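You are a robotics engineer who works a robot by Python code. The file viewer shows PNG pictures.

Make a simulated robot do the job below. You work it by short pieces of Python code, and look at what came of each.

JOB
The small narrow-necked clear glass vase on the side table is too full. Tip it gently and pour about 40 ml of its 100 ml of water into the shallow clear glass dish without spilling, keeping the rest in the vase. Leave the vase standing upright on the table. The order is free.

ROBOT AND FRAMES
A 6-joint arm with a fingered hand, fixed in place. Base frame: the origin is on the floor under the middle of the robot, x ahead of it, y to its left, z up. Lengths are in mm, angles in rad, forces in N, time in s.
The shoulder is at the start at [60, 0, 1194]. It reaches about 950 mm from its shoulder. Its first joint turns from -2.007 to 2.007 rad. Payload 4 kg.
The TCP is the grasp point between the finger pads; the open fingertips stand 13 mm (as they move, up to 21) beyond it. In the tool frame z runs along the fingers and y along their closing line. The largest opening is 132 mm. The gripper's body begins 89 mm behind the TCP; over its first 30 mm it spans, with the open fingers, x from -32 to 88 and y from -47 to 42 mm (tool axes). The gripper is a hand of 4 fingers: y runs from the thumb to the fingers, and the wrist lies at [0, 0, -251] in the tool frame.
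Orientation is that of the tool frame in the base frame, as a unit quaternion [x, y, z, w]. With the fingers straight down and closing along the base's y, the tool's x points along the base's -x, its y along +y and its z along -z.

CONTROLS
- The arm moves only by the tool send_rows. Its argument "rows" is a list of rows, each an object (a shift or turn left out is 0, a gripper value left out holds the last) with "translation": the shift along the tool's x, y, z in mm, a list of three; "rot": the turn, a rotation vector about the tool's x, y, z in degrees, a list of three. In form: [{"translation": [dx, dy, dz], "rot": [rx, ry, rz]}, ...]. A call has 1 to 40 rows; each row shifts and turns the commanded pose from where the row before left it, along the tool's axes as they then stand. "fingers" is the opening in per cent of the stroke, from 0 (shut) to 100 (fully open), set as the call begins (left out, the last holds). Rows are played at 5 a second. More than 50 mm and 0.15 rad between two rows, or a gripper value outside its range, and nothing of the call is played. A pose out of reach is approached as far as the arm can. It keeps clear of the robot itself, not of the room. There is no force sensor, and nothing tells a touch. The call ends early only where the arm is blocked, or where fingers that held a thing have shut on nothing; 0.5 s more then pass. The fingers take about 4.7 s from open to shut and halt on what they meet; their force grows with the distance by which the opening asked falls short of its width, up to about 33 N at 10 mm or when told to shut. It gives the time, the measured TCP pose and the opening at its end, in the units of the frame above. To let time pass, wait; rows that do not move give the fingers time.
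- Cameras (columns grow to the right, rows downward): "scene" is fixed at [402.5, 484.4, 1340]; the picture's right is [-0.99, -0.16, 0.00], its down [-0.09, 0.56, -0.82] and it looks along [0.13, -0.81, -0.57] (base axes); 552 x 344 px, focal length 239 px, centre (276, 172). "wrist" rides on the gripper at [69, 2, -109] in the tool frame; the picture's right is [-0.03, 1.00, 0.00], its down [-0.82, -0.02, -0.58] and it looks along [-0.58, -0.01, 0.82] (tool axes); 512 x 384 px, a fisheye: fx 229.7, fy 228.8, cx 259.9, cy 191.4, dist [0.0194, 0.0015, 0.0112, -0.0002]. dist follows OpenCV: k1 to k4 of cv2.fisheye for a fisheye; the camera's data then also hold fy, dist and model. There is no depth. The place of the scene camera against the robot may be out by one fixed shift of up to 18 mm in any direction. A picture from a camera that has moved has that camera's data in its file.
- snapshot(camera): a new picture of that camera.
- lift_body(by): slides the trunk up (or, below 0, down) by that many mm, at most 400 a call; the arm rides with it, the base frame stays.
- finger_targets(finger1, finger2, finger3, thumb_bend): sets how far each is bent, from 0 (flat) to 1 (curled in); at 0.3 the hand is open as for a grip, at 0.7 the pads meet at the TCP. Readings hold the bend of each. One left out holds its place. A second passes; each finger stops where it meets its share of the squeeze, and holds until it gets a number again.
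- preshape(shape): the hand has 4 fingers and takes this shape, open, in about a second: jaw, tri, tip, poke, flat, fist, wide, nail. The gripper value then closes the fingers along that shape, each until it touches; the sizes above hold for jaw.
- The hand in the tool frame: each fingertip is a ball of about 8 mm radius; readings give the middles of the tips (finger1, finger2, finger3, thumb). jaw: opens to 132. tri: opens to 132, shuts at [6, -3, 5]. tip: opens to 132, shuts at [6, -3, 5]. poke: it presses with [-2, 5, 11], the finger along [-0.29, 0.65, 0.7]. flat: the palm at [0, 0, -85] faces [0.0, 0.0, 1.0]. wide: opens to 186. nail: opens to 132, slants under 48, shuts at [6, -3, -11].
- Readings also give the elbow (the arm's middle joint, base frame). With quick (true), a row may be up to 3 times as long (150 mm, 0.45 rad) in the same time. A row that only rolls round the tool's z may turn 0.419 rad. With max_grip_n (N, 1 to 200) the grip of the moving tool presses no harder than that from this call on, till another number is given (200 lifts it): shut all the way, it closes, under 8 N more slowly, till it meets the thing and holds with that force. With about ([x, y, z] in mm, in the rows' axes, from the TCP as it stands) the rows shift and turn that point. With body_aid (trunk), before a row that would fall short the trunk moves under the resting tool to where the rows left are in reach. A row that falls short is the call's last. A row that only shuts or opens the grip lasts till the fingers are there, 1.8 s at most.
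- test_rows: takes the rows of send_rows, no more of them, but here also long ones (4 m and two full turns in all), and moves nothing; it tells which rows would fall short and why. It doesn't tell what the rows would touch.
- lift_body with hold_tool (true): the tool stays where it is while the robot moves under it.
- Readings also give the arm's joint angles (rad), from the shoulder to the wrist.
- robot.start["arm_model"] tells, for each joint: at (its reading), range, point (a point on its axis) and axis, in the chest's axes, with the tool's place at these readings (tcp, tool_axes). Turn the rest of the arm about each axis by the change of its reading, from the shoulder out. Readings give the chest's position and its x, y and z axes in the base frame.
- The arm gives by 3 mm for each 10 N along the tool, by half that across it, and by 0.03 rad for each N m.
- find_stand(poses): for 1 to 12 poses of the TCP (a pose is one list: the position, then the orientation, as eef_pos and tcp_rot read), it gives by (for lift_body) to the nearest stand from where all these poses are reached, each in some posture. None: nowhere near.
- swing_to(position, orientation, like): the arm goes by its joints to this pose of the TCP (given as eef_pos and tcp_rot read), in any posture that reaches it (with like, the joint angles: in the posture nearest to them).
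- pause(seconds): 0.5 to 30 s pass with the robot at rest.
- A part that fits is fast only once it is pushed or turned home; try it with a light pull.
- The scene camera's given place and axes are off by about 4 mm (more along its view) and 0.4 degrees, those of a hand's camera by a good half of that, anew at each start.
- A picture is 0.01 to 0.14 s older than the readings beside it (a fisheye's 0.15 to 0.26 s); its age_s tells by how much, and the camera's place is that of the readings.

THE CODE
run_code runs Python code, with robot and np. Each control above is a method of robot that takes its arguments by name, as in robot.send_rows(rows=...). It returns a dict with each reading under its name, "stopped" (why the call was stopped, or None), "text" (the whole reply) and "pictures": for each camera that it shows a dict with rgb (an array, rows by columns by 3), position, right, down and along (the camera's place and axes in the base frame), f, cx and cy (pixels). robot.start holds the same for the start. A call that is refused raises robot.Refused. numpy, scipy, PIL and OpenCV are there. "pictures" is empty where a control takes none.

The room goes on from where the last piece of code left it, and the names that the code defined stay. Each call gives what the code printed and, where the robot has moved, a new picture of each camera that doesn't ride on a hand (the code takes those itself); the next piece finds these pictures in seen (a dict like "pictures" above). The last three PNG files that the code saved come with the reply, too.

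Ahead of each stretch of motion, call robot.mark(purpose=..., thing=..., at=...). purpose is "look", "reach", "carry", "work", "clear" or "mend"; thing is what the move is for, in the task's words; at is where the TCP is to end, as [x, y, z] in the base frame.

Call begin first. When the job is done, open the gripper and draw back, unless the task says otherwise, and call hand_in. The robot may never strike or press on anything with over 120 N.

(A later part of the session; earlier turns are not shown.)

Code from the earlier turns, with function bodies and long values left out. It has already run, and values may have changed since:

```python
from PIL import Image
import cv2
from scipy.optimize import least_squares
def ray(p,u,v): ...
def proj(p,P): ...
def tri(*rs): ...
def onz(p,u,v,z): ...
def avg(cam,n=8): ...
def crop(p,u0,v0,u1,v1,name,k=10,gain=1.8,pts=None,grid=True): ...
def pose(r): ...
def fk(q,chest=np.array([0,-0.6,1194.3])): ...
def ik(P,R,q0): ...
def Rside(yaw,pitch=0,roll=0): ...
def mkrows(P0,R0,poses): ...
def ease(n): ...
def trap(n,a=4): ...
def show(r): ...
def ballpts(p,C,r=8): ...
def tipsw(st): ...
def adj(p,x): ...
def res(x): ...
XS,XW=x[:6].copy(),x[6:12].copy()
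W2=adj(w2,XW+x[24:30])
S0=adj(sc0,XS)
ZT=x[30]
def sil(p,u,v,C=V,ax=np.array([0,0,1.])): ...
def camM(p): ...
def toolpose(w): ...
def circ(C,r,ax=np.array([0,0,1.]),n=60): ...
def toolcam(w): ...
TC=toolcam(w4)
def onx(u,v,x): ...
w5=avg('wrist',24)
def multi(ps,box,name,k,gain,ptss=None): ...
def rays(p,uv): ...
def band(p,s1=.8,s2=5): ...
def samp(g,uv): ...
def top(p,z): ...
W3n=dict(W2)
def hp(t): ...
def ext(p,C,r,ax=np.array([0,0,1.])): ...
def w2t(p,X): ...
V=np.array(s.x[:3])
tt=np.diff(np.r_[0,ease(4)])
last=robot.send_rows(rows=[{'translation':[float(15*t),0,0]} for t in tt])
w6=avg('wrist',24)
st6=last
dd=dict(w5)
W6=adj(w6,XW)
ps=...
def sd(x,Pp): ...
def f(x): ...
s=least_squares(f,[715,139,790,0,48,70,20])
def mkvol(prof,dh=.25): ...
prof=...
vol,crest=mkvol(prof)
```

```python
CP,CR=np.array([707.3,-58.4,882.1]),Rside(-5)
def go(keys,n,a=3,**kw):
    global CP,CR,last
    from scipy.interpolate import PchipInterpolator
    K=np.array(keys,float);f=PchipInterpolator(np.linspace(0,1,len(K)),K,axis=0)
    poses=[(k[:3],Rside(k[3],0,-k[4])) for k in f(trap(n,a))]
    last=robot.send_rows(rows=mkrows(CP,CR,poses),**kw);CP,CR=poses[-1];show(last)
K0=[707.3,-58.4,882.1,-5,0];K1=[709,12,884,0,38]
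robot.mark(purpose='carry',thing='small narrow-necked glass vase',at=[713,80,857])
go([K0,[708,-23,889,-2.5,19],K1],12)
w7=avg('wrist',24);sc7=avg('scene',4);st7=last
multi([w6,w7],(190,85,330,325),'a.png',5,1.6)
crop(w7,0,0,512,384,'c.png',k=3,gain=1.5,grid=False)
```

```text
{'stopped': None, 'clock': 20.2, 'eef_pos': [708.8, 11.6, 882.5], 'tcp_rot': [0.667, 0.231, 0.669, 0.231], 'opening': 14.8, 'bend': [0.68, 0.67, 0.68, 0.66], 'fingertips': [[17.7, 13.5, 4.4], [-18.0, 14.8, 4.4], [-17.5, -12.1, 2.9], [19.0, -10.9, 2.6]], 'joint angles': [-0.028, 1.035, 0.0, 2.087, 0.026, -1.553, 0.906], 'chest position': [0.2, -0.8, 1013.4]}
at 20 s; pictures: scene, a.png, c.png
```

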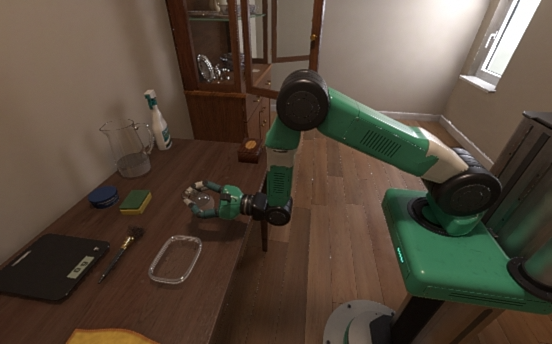

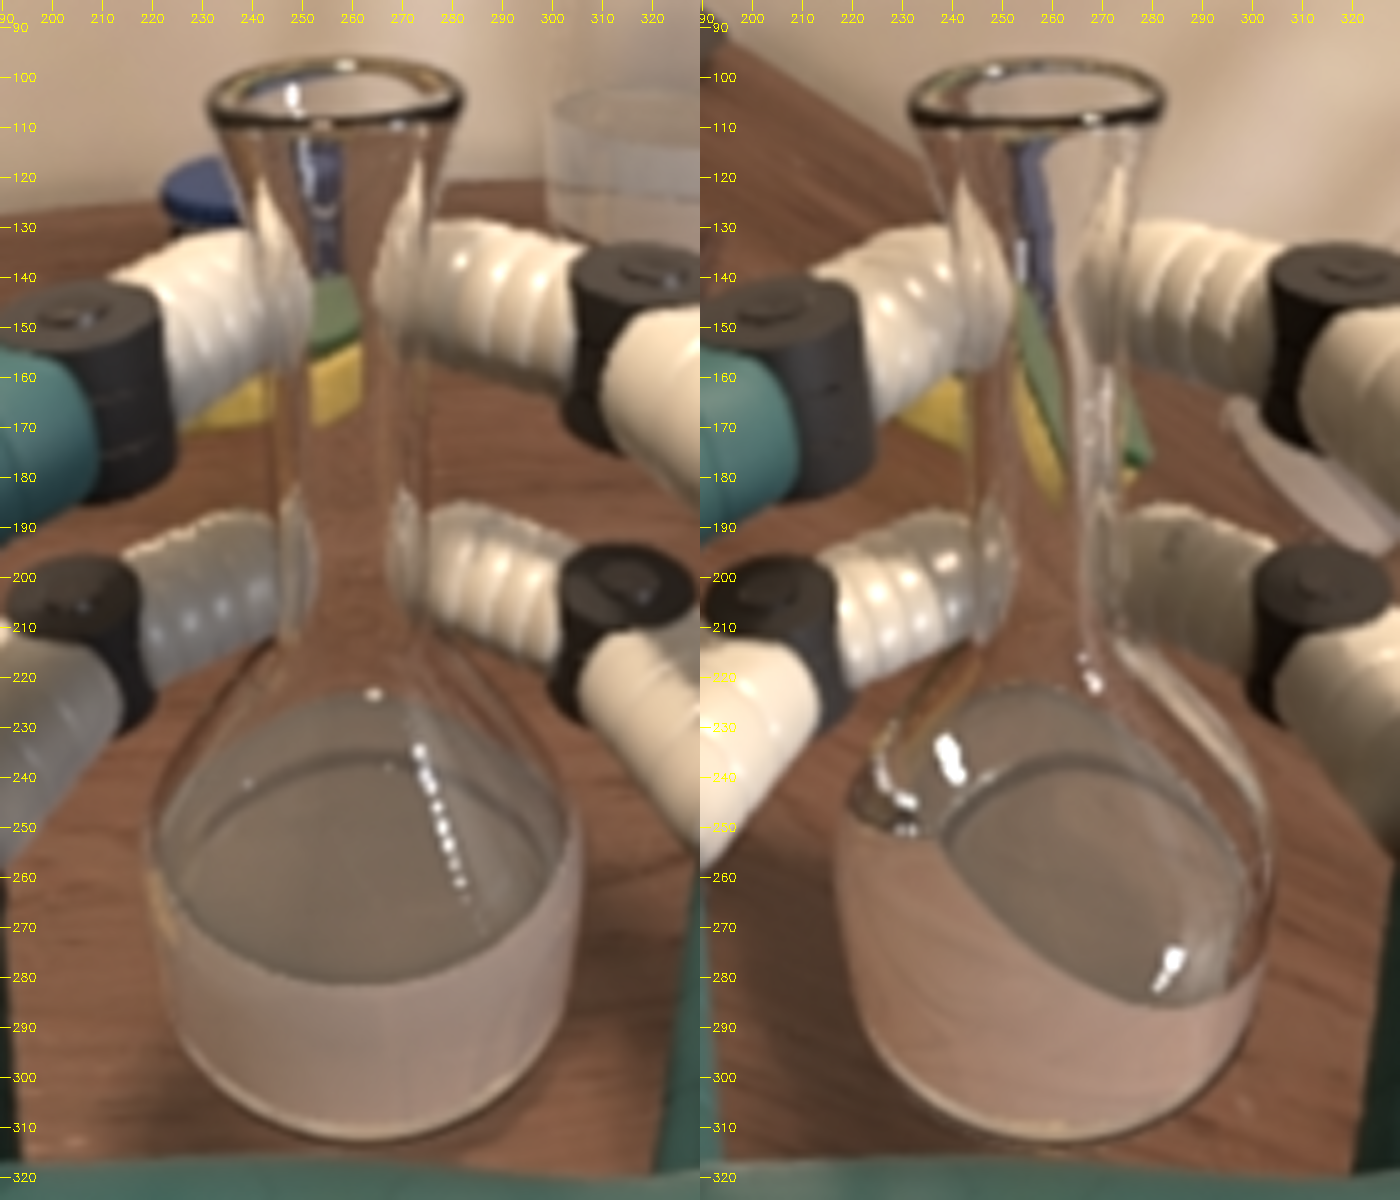

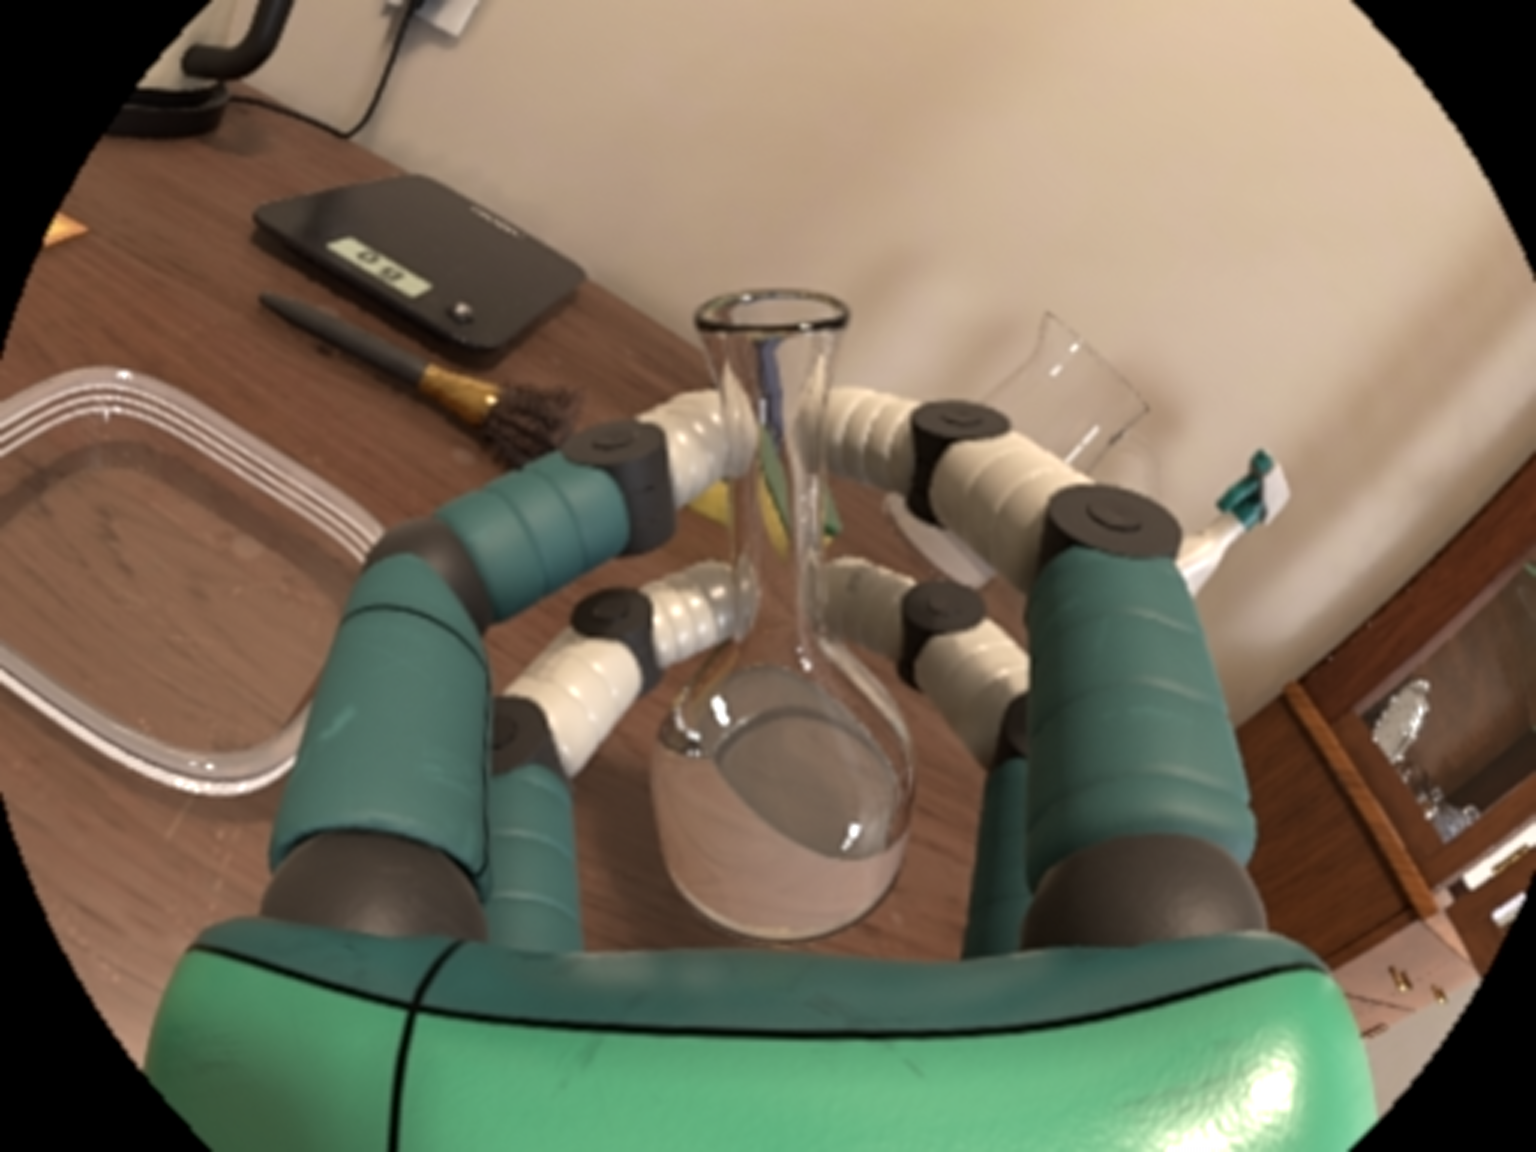

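```python
W7=adj(w7,XW)
ps['w7']=[(u/3-.5,v/3-.5) for u,v in[(5,398),(50,375),(100,365),(150,375),(200,400),(280,450),(350,502),(385,532),(275,785),(230,797),(180,790),(120,762),(60,724),(5,688)]]
def f(x): return np.r_[sd(x,np.array([onz(S0,*a,x[2]) for a in ps['s']])),sd(x,np.array([onz(W6,*a,x[2]) for a in ps['w']])),sd(x,np.array([onz(W7,*a,x[2]) for a in ps['w7']]))]
s=least_squares(f,[715,139,790,0,48,70,20]);print(s.x.round(2).tolist(),s.fun.round(1));DISH=s.x
GX,GY=np.meshgrid(np.arange(620,800,.4),np.arange(30,250,.4),indexing='ij')
ims=[np.clip(top(p,788)*1.8,0,255).astype(np.uint8).copy() for p in (S0,W6,W7,W2)]
for im in ims:
    for X in range(620,800,20):
        for Y in range(40,250,20): cv2.circle(im,(int((Y-30)/.4),int((X-620)/.4)),1,(0,255,0),-1)
Image.fromarray(np.vstack([np.hstack(ims[:2]),np.hstack(ims[2:])])).save('a.png')
```

```text
[710.22, 143.41, 790.66, -0.01, 54.65, 70.36, 32.22] [ 1.1  0.6 -0.3 -2.5 -1.5  3.   3.5  3.5  3.6  3.1  2.   1.4  0.8 -2.9
 -3.9 -3.6 -2.8 -2.7 -1.3  3.4  4.1  2.9  6.1  2.   0.3 -2.2 -3.1 -5.6
 -1.1 -1.6 -2.6 -2.4 -1.1 -1.1  1.2  2.1 -1.  -0.5  1.8  1.  -0.8 -1.6
 -1.  -0.2]
at 20 s; pictures: a.png
```

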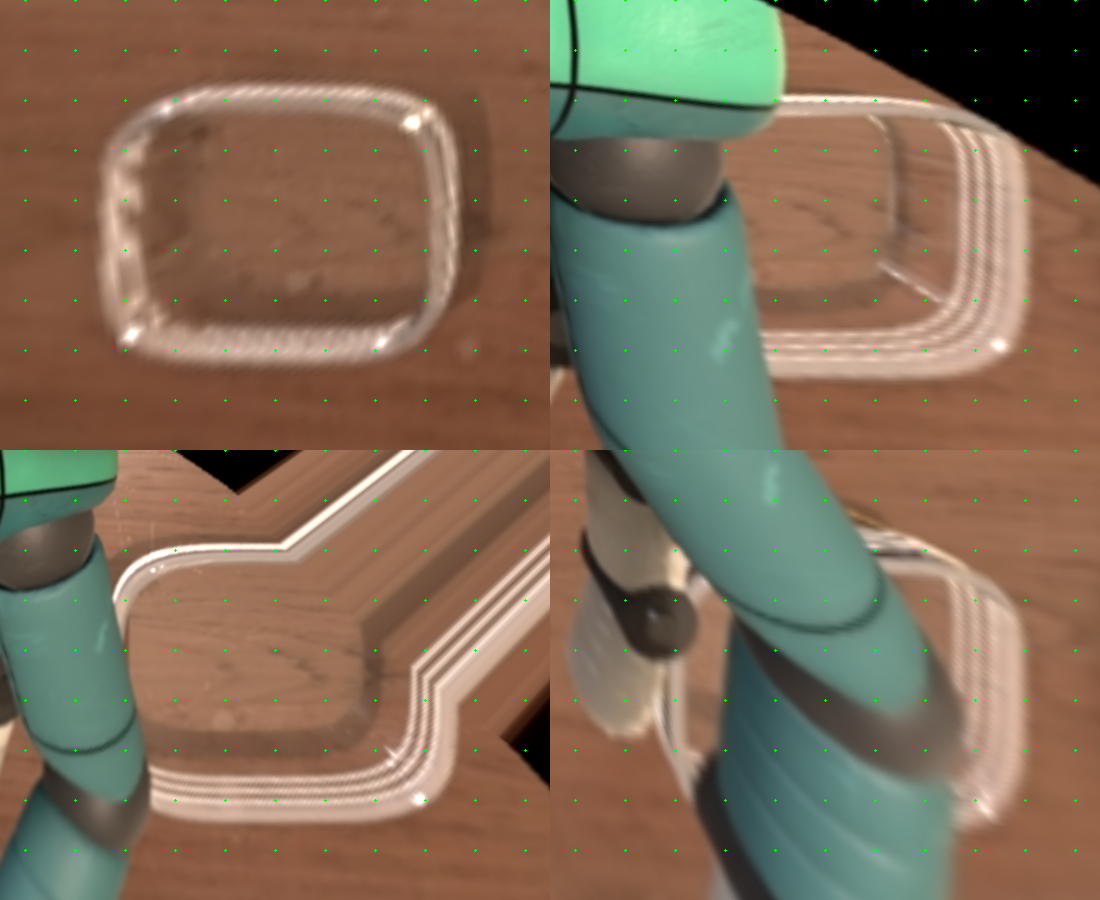

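```python
K2=[714,84,857,5,72]
go([K1,[712,52,873,2.5,55],K2],14,a=4)
w8=avg('wrist',24);sc8=avg('scene',4);st8=last
multi([w7,w8],(190,85,330,325),'a.png',5,1.6)
crop(w8,0,0,512,384,'c.png',k=3,gain=1.5,grid=False)
crop(sc8,130,180,280,300,'b.png',k=8,gain=1.7)
```

```text
{'stopped': None, 'clock': 23.3, 'eef_pos': [714.9, 84.3, 857.3], 'tcp_rot': [0.552, 0.442, 0.589, 0.391], 'opening': 14.7, 'bend': [0.68, 0.67, 0.68, 0.67], 'fingertips': [[17.7, 13.5, 4.4], [-18.0, 14.8, 4.4], [-17.5, -12.1, 2.9], [19.0, -10.9, 2.6]], 'joint angles': [-0.154, 1.105, 0.0, 2.019, 0.066, -1.552, 0.309], 'chest position': [-0.0, -0.6, 1013.4]}
at 23 s; pictures: scene, a.png, c.png, b.png
```

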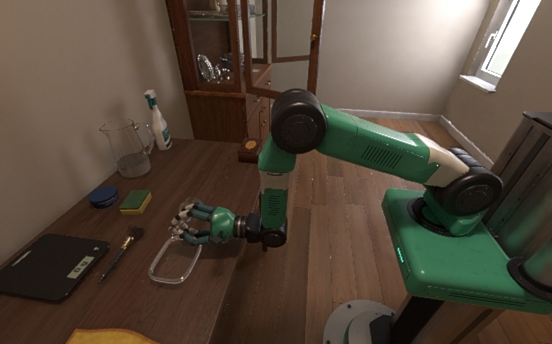

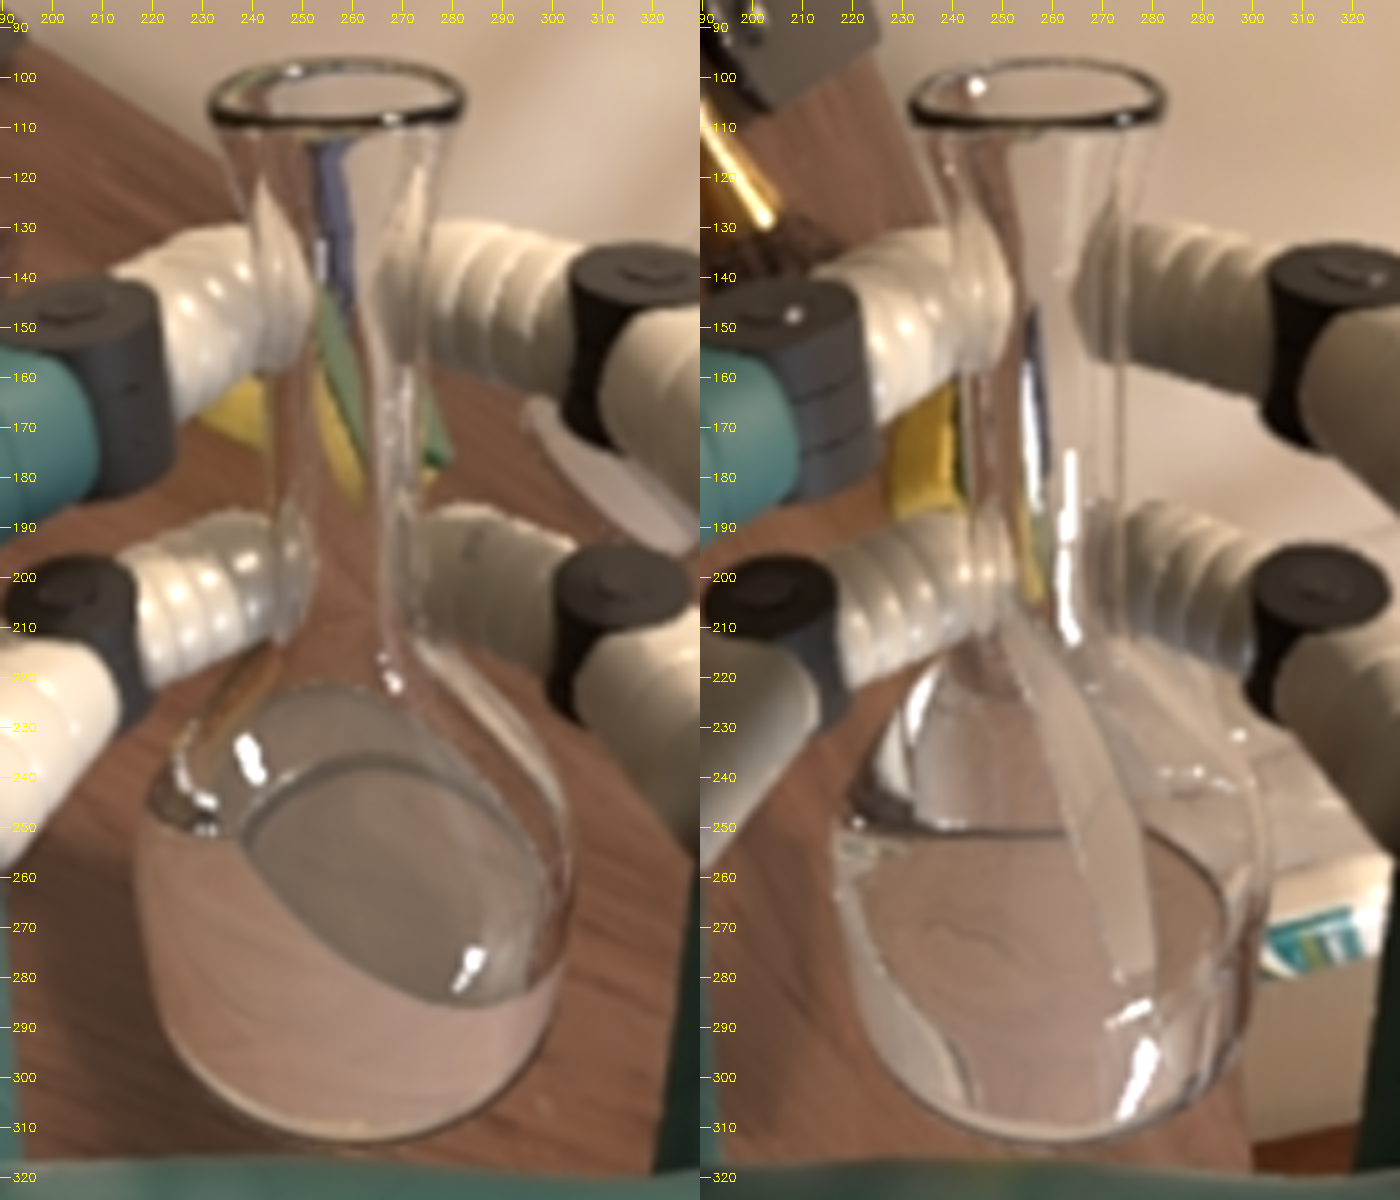

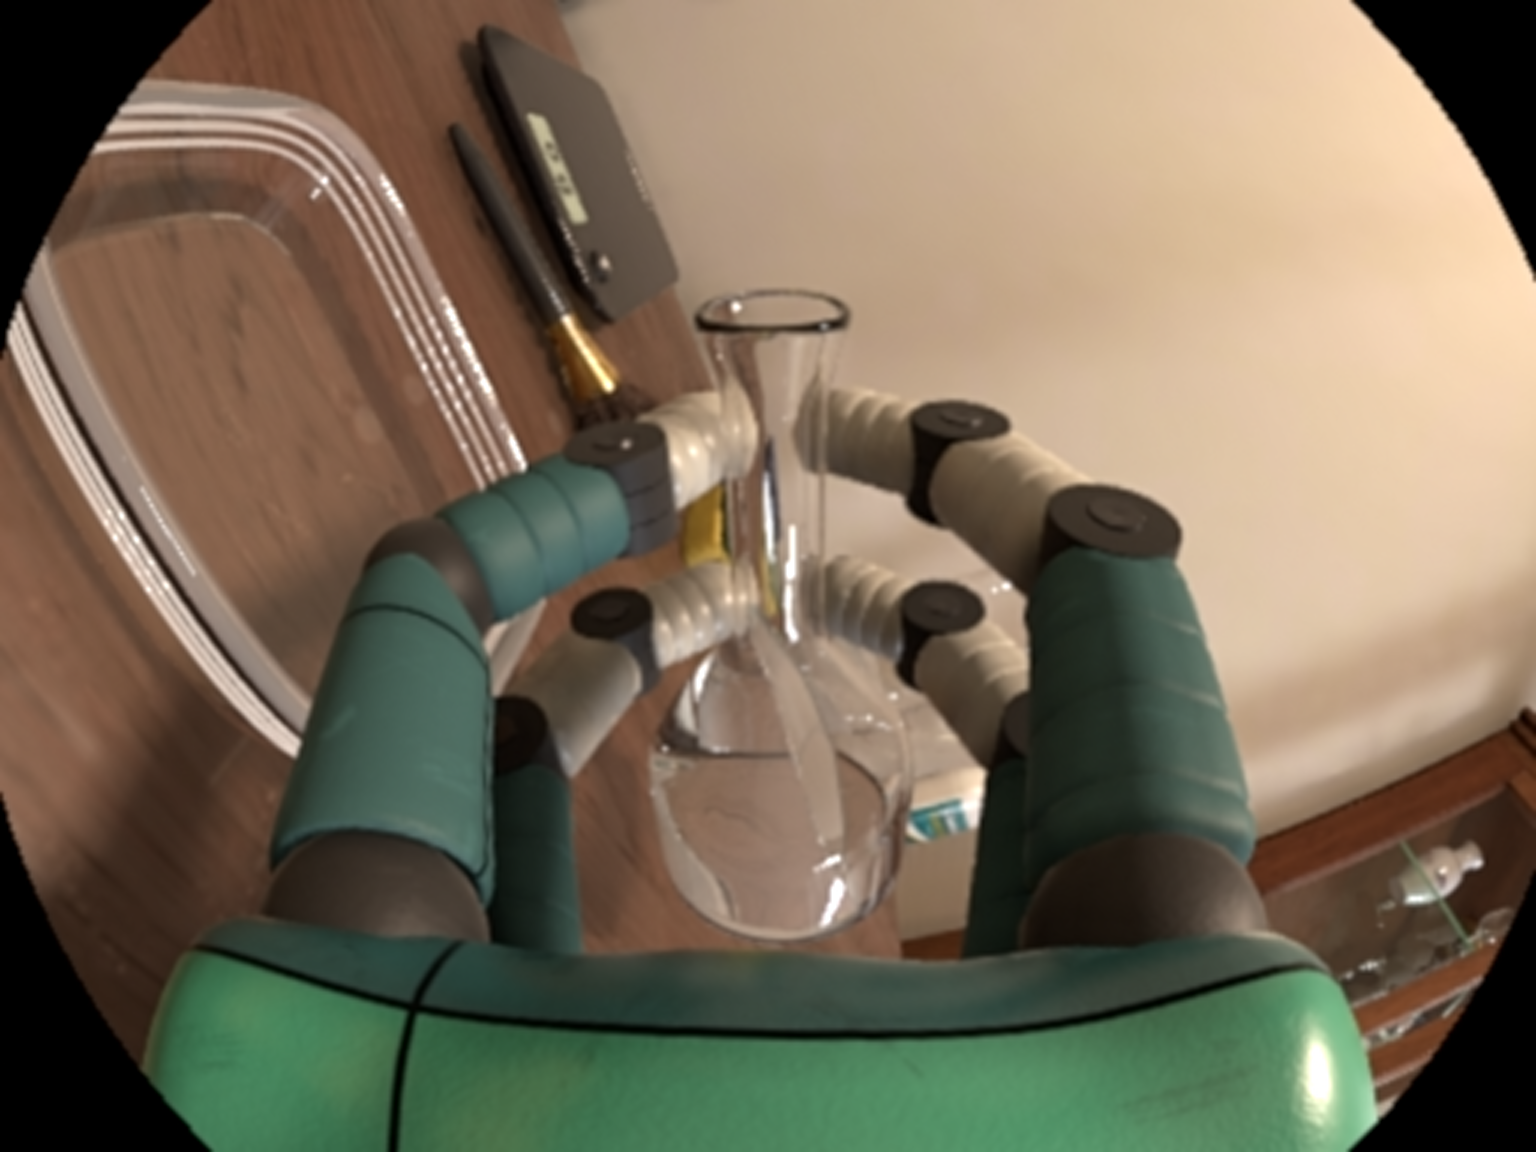

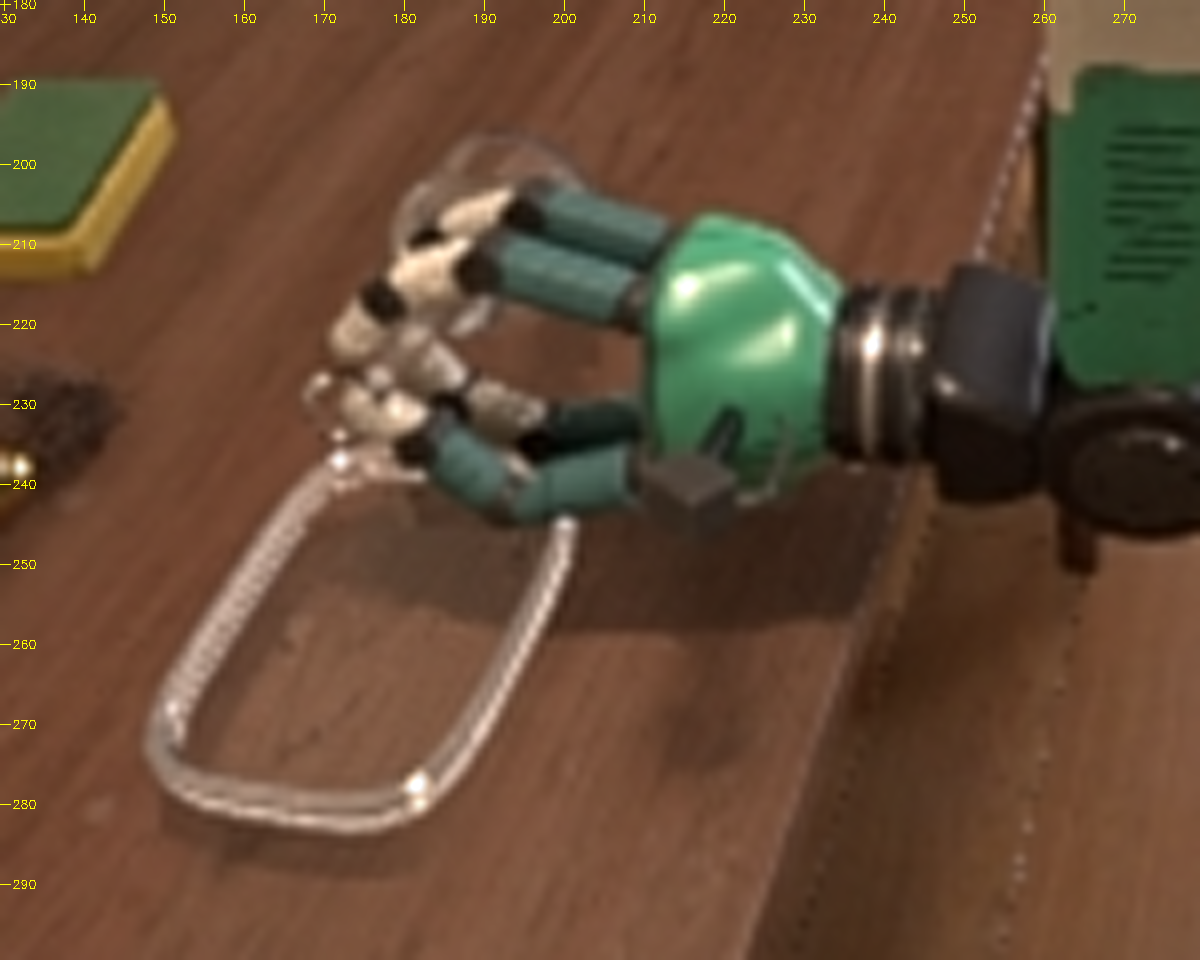

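```python
from scipy.interpolate import PchipInterpolator as PI
oprof=np.array([(0,34.5),(3,35.2),(9,35.1),(29,34.2),(44,32.9),(50,31.6),(55,29.7),(63,24.8),(70.4,19),(78,13.4),(84,10.1),(93,9.3),(111,8.8),(123,8.7),(132,8.55),(136.5,9.25),(143,10.5),(149.3,12.1)])
iprof=np.array([(11,32.3),(30,31.4),(44,30.1),(50,28.7),(54,27),(63,21.5),(71,15.2),(78,10.2),(84,7.5),(94,6.7),(111,6.2),(132,6),(137,6.7),(143,7.9),(149.3,9.6)])
def vpose(x): # mouth centre and axis in the tool frame
    ax=np.array([1,np.tan(np.radians(x[3])),np.tan(np.radians(x[4]))]);return np.array(x[:3]),ax/np.linalg.norm(ax)
def circT(C,r,ax,n=240):
    a=np.cross(ax,[0,0,1.]);a/=np.linalg.norm(a);b=np.cross(ax,a);t=np.linspace(0,2*np.pi,n,endpoint=False)
    return C+r*(np.outer(np.cos(t),a)+np.outer(np.sin(t),b))
def feats(x):
    M,ax=vpose(x);m=proj(TC,circT(M,12.1,ax))
    b=np.vstack([proj(TC,circT(M+ax*(h-149.3),r,ax)) for h,r in oprof[:7]])
    return np.array([m[:,0].min(),m[:,0].max(),(m[:,1].min()+m[:,1].max())/2,b[:,0].min(),b[:,0].max(),b[:,1].max()])
for n,ob in [('w3',[232.2,280.8,97.7,218.8,305.8,310]),('w6',[230.9,282.5,103.3,218,306.2,313]),('w8',[231.2,282.8,103.3,215.8,304.4,313.3])]:
    s=least_squares(lambda x:feats(x)-ob,[43,0,2,0,0]);print(n,s.x.round(2),s.fun.round(2));globals()['vp_'+n]=s.x
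def up_tool(st,w):
    a=pose(st)[1].inv().apply([0,0,1.]);b=toolpose(w)[1].inv().apply([0,0,1.]);c=fk(st['joint angles'])[1].inv().apply([0,0,1.])
    print('roll',[round(float(np.degrees(np.arctan2(k[1],k[0]))),2) for k in(a,b,c)],'pitch',[round(float(np.degrees(k[2])),2) for k in(a,b,c)])
    u=a+b+c;return u/np.linalg.norm(u)
def vrays(p,U,Vv):
    x=(U-p['cx'])/p['f'];y=(Vv-p['cy'])/p['fy'];td=np.hypot(x,y)+1e-9;k=p['dist'];t=td.copy()
    for _ in range(8): t=td/(1+k[0]*t**2+k[1]*t**4+k[2]*t**6+k[3]*t**8)
    return np.outer(x/td*np.sin(t),p['right'])+np.outer(y/td*np.sin(t),p['down'])+np.outer(np.cos(t),p['along'])
def trace(vp,box,k=3,ior=1.5):
    M,ax=vpose(vp);B=M-ax*149.3;fo=PI(*oprof.T);fi=PI(*iprof.T)
    hh=np.arange(0,149.4,.1);ro=fo(np.clip(hh,0,149.3));ri=fi(np.clip(hh,iprof[0,0],149.3))
    U,Vv=np.meshgrid(box[0]-.5+(np.arange((box[2]-box[0])*k)+.5)/k,box[1]-.5+(np.arange((box[3]-box[1])*k)+.5)/k)
    D=vrays(TC,U.ravel(),Vv.ravel());X=TC['position']+D*90
    def hr(X): q=X-B;h=q@ax;rv=q-np.outer(h,ax);return h,np.linalg.norm(rv,axis=1),rv
    def nrm(X,rr):
        h,r,rv=hr(X);n=rv/r[:,None]-np.outer(np.interp(h,hh,np.gradient(rr,hh)),ax);return n/np.linalg.norm(n,axis=1)[:,None]
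    def refr(D,n,e):
        c=-(D*n).sum(1);q=1-e*e*(1-c*c);return e*D+(e*c-np.sqrt(np.maximum(q,0)))[:,None]*n,q>0
    def march(X,D,rr,n):
        for _ in range(n):
            h,r,_=hr(X);g=r-np.interp(h,hh,rr);X=X+D*np.clip(g*.75,-5,10)[:,None]
        return X,np.abs(g)<.05,h
    X,ok,h=march(X,D,ro,70);ok&=(h>0)&(h<149.3);D,_=refr(D,nrm(X,ro),1/ior)
    X,o2,h=march(X,D,ri,30);ok&=o2&(h>iprof[0,0]);D,o3=refr(D,nrm(X,ri),ior);ok&=o3
    E=X+D*.5;alive=ok.copy()
    for _ in range(330):
        i=np.nonzero(alive)[0]
        if not len(i):break
        h,r,_=hr(E[i]);a=(r<np.interp(h,hh,ri))&(h>iprof[0,0]);alive[i]=a;E[i[a]]+=D[i[a]]*.3
    return dict(X=X-B,E=E-B,ok=ok,shape=U.shape,ax=ax,box=box,k=k)
from scipy.optimize import brentq
hh=np.arange(iprof[0,0],149.31,.1);vol,crest=mkvol(np.c_[hh,PI(*iprof.T)(np.minimum(hh,149.3))])
def outline(T,up,ml):
    th=np.degrees(np.arccos(T['ax']@up));c=brentq(lambda c:vol(th,c)-ml,-60,150)
    m=(T['ok']&(T['X']@up>c)&(T['E']@up<c)).reshape(T['shape']).astype(np.uint8)
    cs,_=cv2.findContours(m,cv2.RETR_EXTERNAL,cv2.CHAIN_APPROX_NONE)
    pts=np.vstack([c_[:,0] for c_ in cs]) if cs else np.zeros((0,2))
    return ((pts+.5)/T['k']-.5+T['box'][:2])[::6],th,c
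box=(208,170,312,320)
u6=up_tool(st6,w6);u8=up_tool(st8,w8)
T6=trace(vp_w6,box);T8=trace(vp_w8,box)
o6=outline(T6,u6,100);o8=outline(T8,u8,100);print(o6[1:],o8[1:])
multi([w6,w8],box,'a.png',8,1.7,[o6[0],o8[0]])
crop(w8,235,195,300,305,'b.png',k=12,gain=1.8)
```

```text
w3 [43.9   0.11  8.11 -0.42  0.4 ] [ 0.11 -0.11  0.06 -0.26  0.26 -0.07]
w6 [42.98  0.28  0.16 -0.23 -1.98] [ 0.05 -0.05  0.03 -0.12  0.12 -0.03]
w8 [ 4.303e+01  4.400e-01 -3.000e-02  6.400e-01 -1.940e+00] [-0.    0.   -0.    0.01 -0.01  0.  ]
roll [-0.17, -0.19, -0.12] pitch [0.24, 0.28, 0.22]
roll [72.26, 72.24, 72.23] pitch [-0.02, -0.04, -0.07]
(np.float64(2.229022804507787), 43.04304914219288) (np.float64(71.61494436041235), 18.40119384030721)
at 23 s; pictures: a.png, b.png
```

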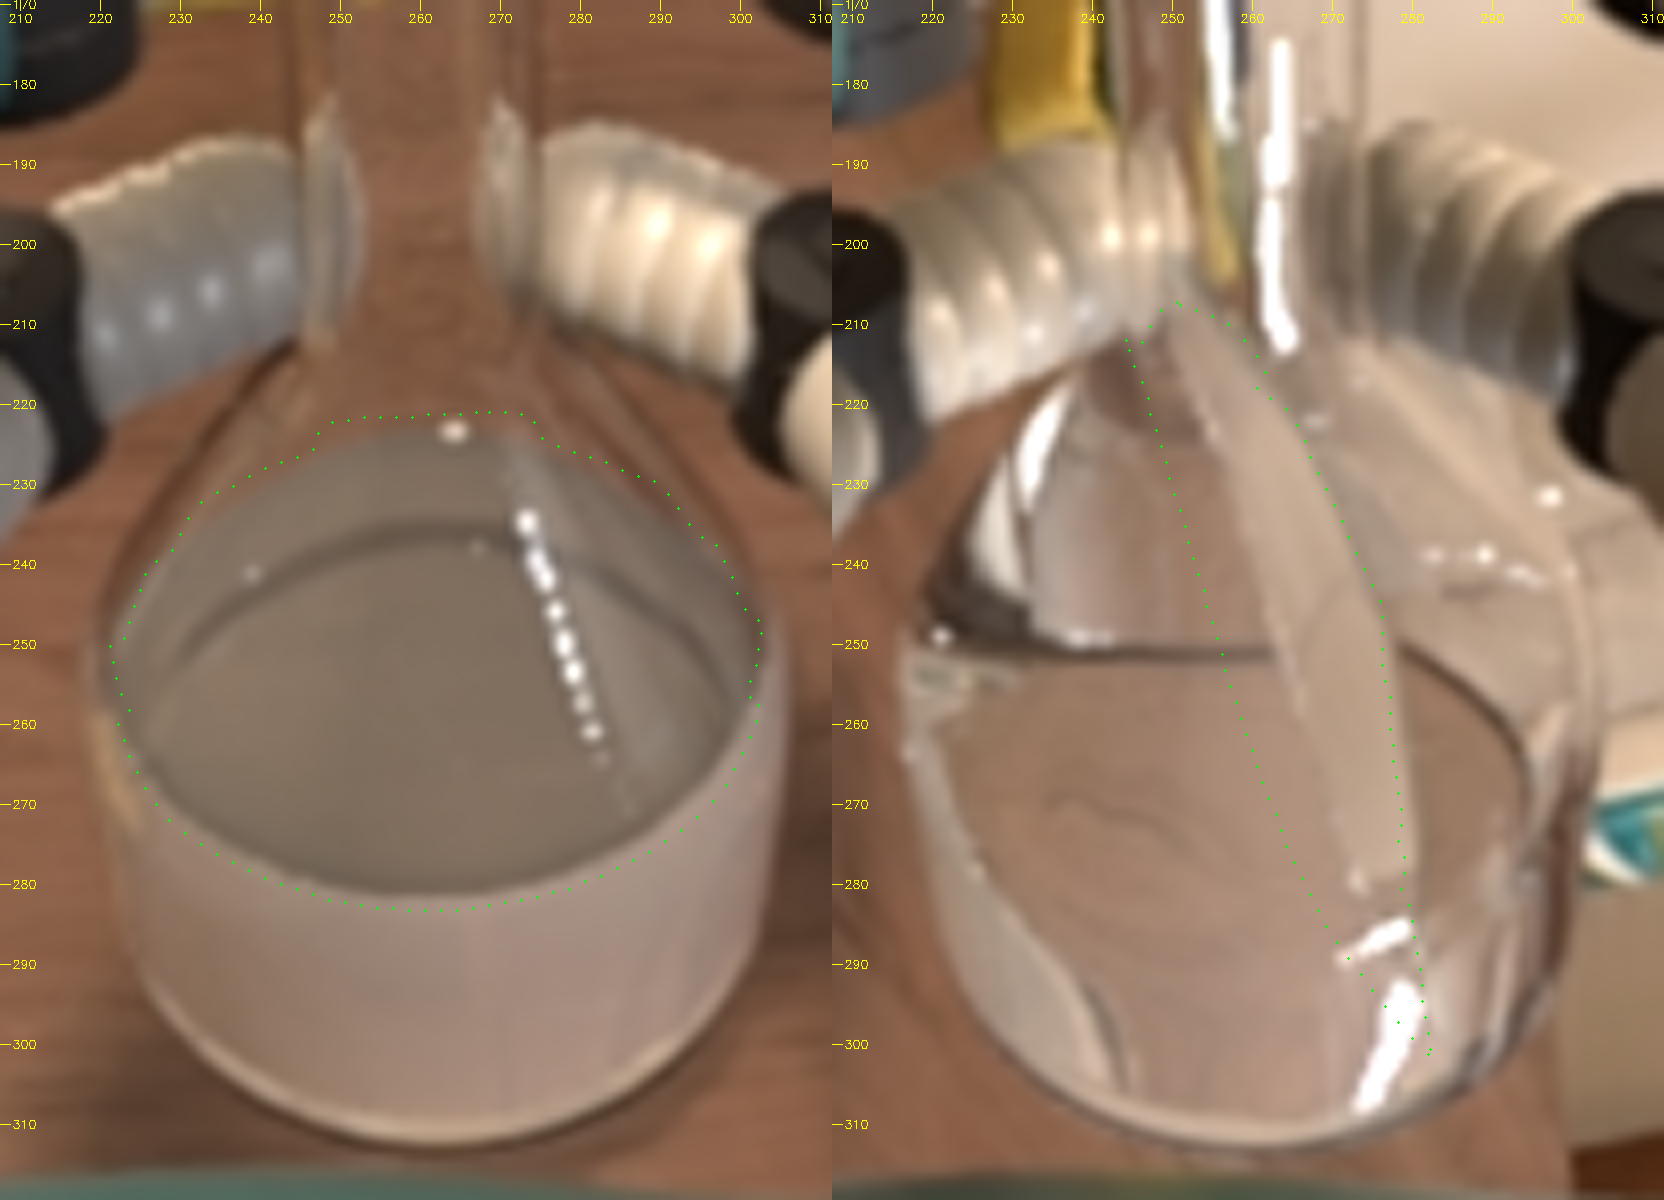

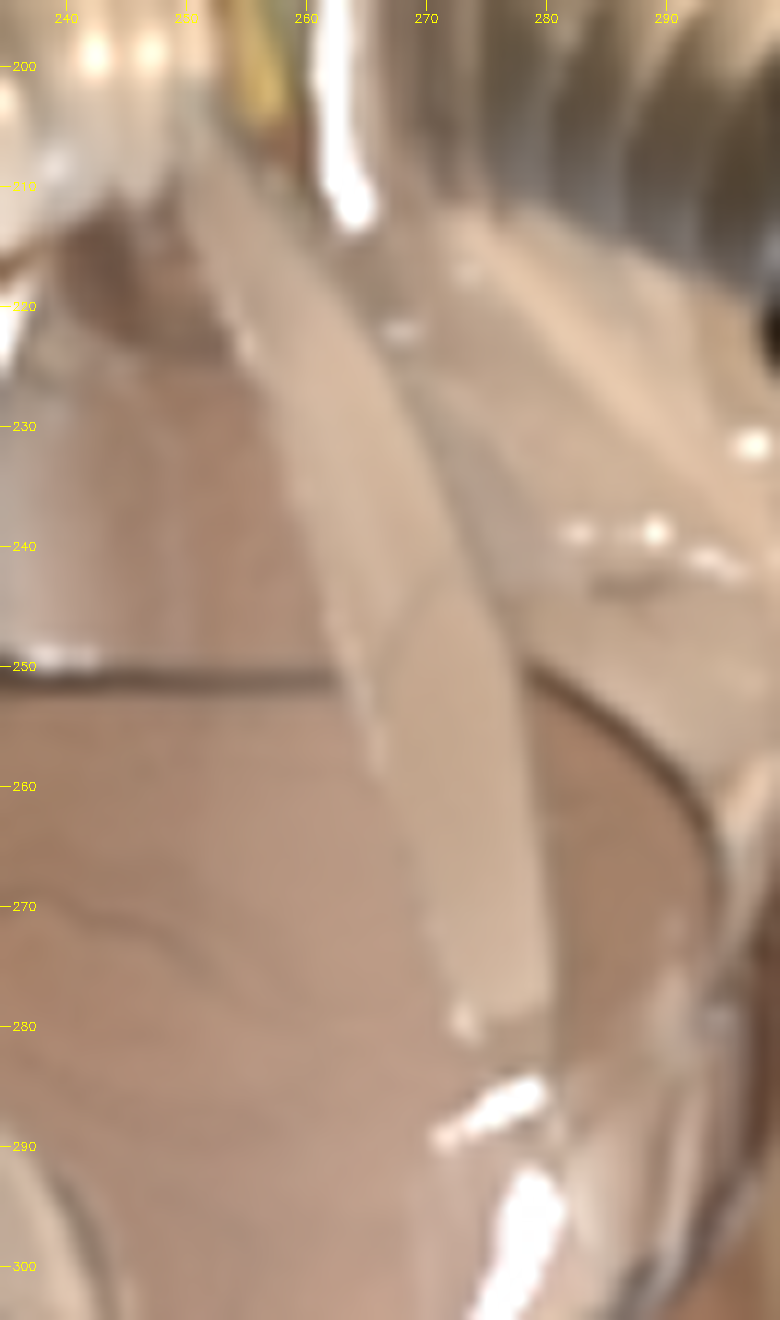

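```python
s=least_squares(lambda x:feats(x)-[231.1,282.7,103.3,216,304.6,313.2],[43,0,2,0,0]);vp_w7=s.x
T7=trace(vp_w7,box);u7=up_tool(st7,w7)
w8b=avg('wrist',24)
print(np.abs(w8b['rgb']-w8['rgb'])[200:310,220:300].mean())
multi([w7,w8b],box,'a.png',8,1.7,[outline(T7,u7,100)[0],outline(T8,u8,112)[0]])
def enh(p,lo=50,hi=150):
    q=dict(p);q['rgb']=np.clip((p['rgb']-lo)/(hi-lo)*255,0,255);return q
crop(enh(w8,60,135),225,170,305,315,'b.png',k=9,gain=1)
```

```text
roll [38.15, 38.05, 38.06] pitch [0.15, 0.35, 0.11]
0.17795454545454545
at 23 s; pictures: a.png, b.png
```

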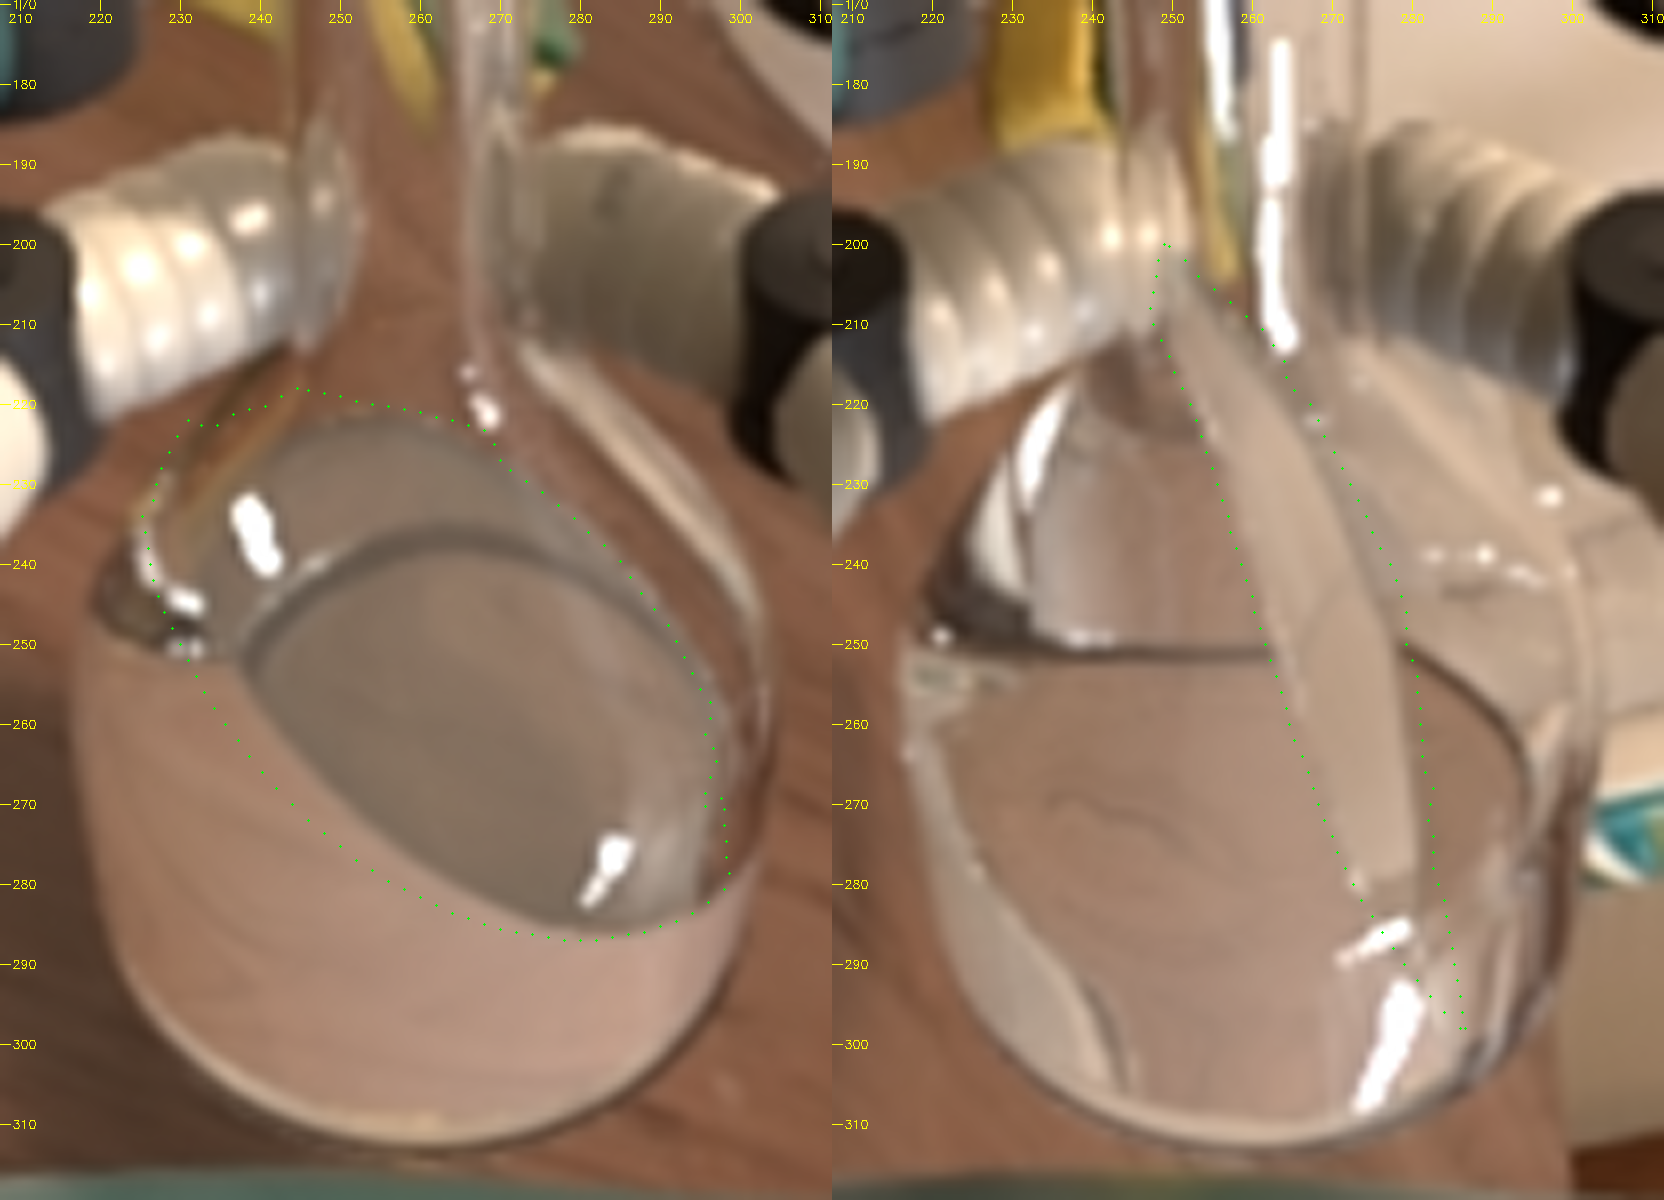

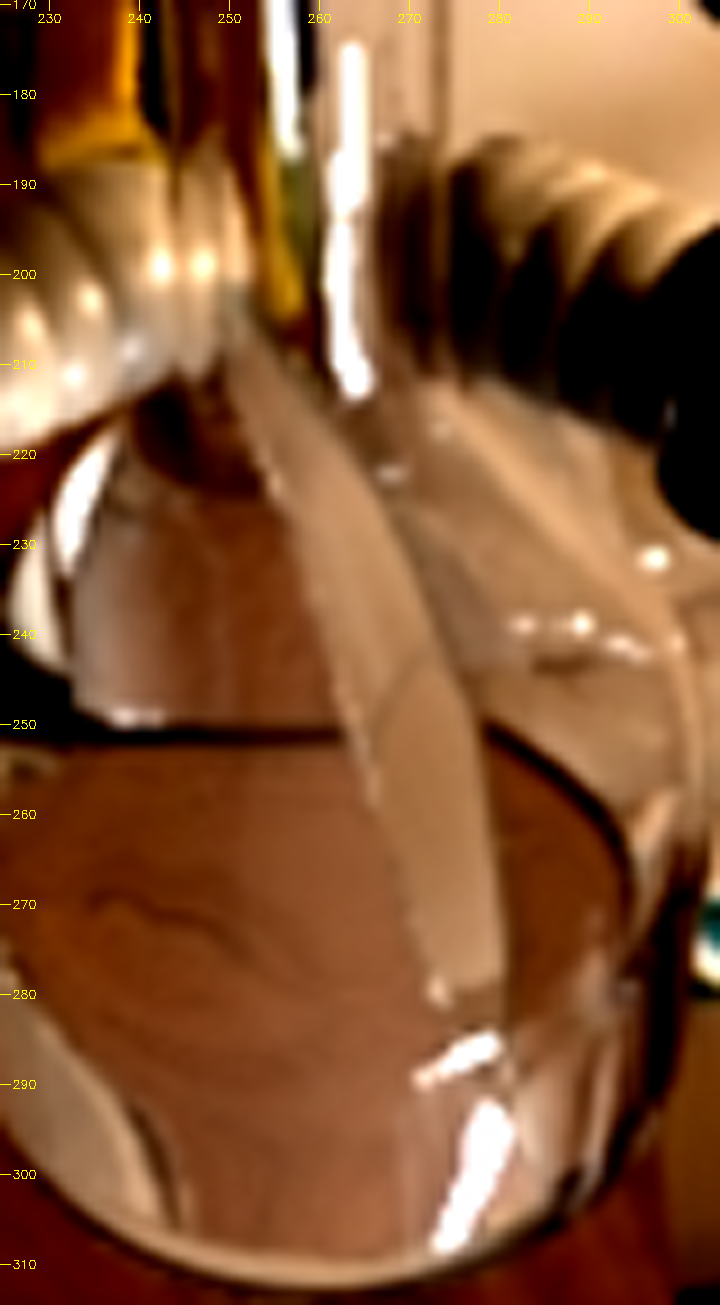

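```python
from scipy.ndimage import gaussian_filter1d
HH=np.arange(-20,170,.1)
RO=gaussian_filter1d(np.interp(HH,*oprof[1:].T),20,mode='nearest')
def inner(tb,tc,tn=2.6,ro=RO):
    t=np.interp(HH,[35,62,80,100],[tb,tc,tc,tn]);g=np.gradient(ro,HH);n=np.sqrt(1+g*g)
    return np.interp(HH,HH+t*g/n,ro-t/n)
def trace2(vp,uv,ri,hb,ro=RO,ior=1.5):
    M,ax=vpose(vp);B=M-ax*149.3;uv=np.array(uv,float)
    D=vrays(TC,uv[:,0],uv[:,1]);X=TC['position']-B+D*90
    def hr(X): h=X@ax;rv=X-h[...,None]*ax;return h,np.linalg.norm(rv,axis=-1),rv
    def nrm(X,rr):
        h,r,rv=hr(X);n=rv/r[:,None]-np.outer(np.interp(h,HH,np.gradient(rr,HH)),ax);return n/np.linalg.norm(n,axis=1)[:,None]
    def refr(D,n,e):
        c=-(D*n).sum(1);q=1-e*e*(1-c*c);D=e*D+(e*c-np.sqrt(np.maximum(q,1e-3)))[:,None]*n;return D/np.linalg.norm(D,axis=1)[:,None],q>0
    def hit(X,D,fn,L,n,t0=0):
        t=np.linspace(t0,L,n);g=fn(X[:,None]+D[:,None]*t[None,:,None]);neg=g<0;ok=neg.any(1);i=np.where(ok,neg.argmax(1),g.argmin(1)).clip(1);a=np.arange(len(X))
        fr=np.where(ok,g[a,i-1]/(g[a,i-1]-g[a,i]+1e-12),1).clip(0,1);return X+D*(t[i-1]+fr*(t[1]-t[0]))[:,None],ok
    def gf(rr):
        def fn(X): h,r,_=hr(X);return r-np.interp(h,HH,rr)
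        return fn
    X,ok=hit(X,D,gf(ro),200,200);D,_=refr(D,nrm(X,ro),1/ior)
    X,o=hit(X,D,gf(ri),20,30);ok&=o;D,o=refr(D,nrm(X,ri),ior);ok&=o&(X@ax>hb)
    E,_=hit(X,D,lambda X:np.minimum(-gf(ri)(X),X@ax-hb),100,120,.3)
    Cc=X+D*((hb-X@ax)/(D@ax))[:,None]
    return dict(X=X,E=E,ok=ok,ax=ax,cr=gf(ri)(Cc))
def vpw(W):
    a=w2t(W,V);b=w2t(W,V-[0,0,100]);ax=a-b;return np.r_[a,np.degrees(ax[1:]/ax[0])],ax/100
obs={'w8':(vp_w8,u8,[(249.5,212),(252.5,220),(256.5,230),(259.7,240),(262.7,250),(266.3,260),(269.7,270),(272.3,280)],[(263.3,220),(269,230),(273.3,240),(277.7,250),(279,260),(280.3,270),(280.7,280)],[(279,250.3),(285,254.5),(290,259),(293,264)]),
'w7':(vp_w7,u7,[(237.5,252),(242,260),(250,269.5),(260,278.5),(270,284),(280,286),(290,285)],[],[]),
'w6':(vp_w6,u6,[(228,268),(240,277),(250,280.5),(261,281.7),(272,280.3),(284,275.5),(295,267.3)],[(261,222.5),(250,225),(240,231),(280,228)],[]),
'w3':(*vpw(W3n),[(227,262),(240,272.5),(250,275.5),(261,276.4),(275,274.4),(288,268.5),(298,258.5)],[(260,219.5),(250,221.5),(240,227),(283,225)],[]),
'w2':(*vpw(W2),[(236,185),(245,190.7),(252,192.7),(261,193.5),(270,192.8),(281,188.7),(286,184.5)],[(261,165),(249,167.3),(272,166.5)],[])}
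def model(x):
    ri=inner(x[0],x[1]);hh=np.linspace(x[2],149.3,600);return ri,mkvol(np.c_[hh,np.interp(hh,HH,ri)])
def f(x,verbose=False,fix=None):
    ri,(vol,crest)=model(x);r=[];ml=fix or x[3]
    for n,(vp,up,ne,fa,co) in obs.items():
        T=trace2(vp,ne+fa+co,ri,x[2],ior=x[4]);th=np.degrees(np.arccos(min(1,T['ax']@up)));th=max(th,.8);c=brentq(lambda c:vol(th,c)-ml,-60,150)
        a=T['X'][:len(ne)]@up-c;b=T['E'][len(ne):len(ne)+len(fa)]@up-c;k=T['cr'][len(ne)+len(fa):]
        if verbose:print(n,round(th,1),round(c,1),a.round(1),b.round(1),k.round(1))
        r+=[a,b*.6,k*.4]
    return np.r_[np.concatenate(r),(x[4]-1.5)/.2]
for fix in (None,100):
    s=least_squares(f,[3,3,12,100,1.5],diff_step=1e-2,loss='soft_l1',f_scale=.5,kwargs={'fix':fix},x_scale=[1,1,1,3,.1]);print(s.x.round(2),s.cost);f(s.x,True,fix)
```

```text
[  3.02   6.61   7.69 107.37   1.15] 10.129371561519555
w8 71.6 20.9 [0.  0.  0.4 0.5 0.4 0.7 0.9 0.1] [-2.6 -2.2 -2.7 -2.2 -2.7 -2.2 -2.8] [-1.1 -0.8 -0.9 -1.1]
w7 37.6 36.1 [ 0.6  0.2  0.2 -0.5 -1.  -0.9 -1.4] [] []
w6 2.2 43.0 [-0.2 -0.7 -0.8 -0.8 -0.5  0.1  0.4] [-2.7  0.9 -0.4 -0.1] []
w3 0.8 43.1 [ 0.4 -0.5 -0.3 -0.1  0.   0.1  0.6] [-0.9  0.2 -0.1  2.4] []
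w2 0.8 43.1 [ 1.   0.6  0.4  0.2 -0.1  0.1  0.5] [0.5 0.7 0.7] []
Traceback (most recent call last):
  File "code23", line 45, in <module>
    s=least_squares(f,[3,3,12,100,1.5],diff_step=1e-2,loss='soft_l1',f_scale=.5,kwargs={'fix':fix},x_scale=[1,1,1,3,.1]);print(s.x.round(2),s.cost);f(s.x,True,fix)
  File "code23", line 39, in f
    T=trace2(vp,ne+fa+co,ri,x[2],ior=x[4]);th=np.degrees(np.arccos(min(1,T['ax']@up)));th=max(th,.8);c=brentq(lambda c:vol(th,c)-ml,-60,150)
                                                                                                       ~~~~~~^^^^^^^^^^^^^^^^^^^^^^^^^^^^^^^
ValueError: f(a) and f(b) must have different signs
at 23 s; pictures: none, as the robot has not moved
```

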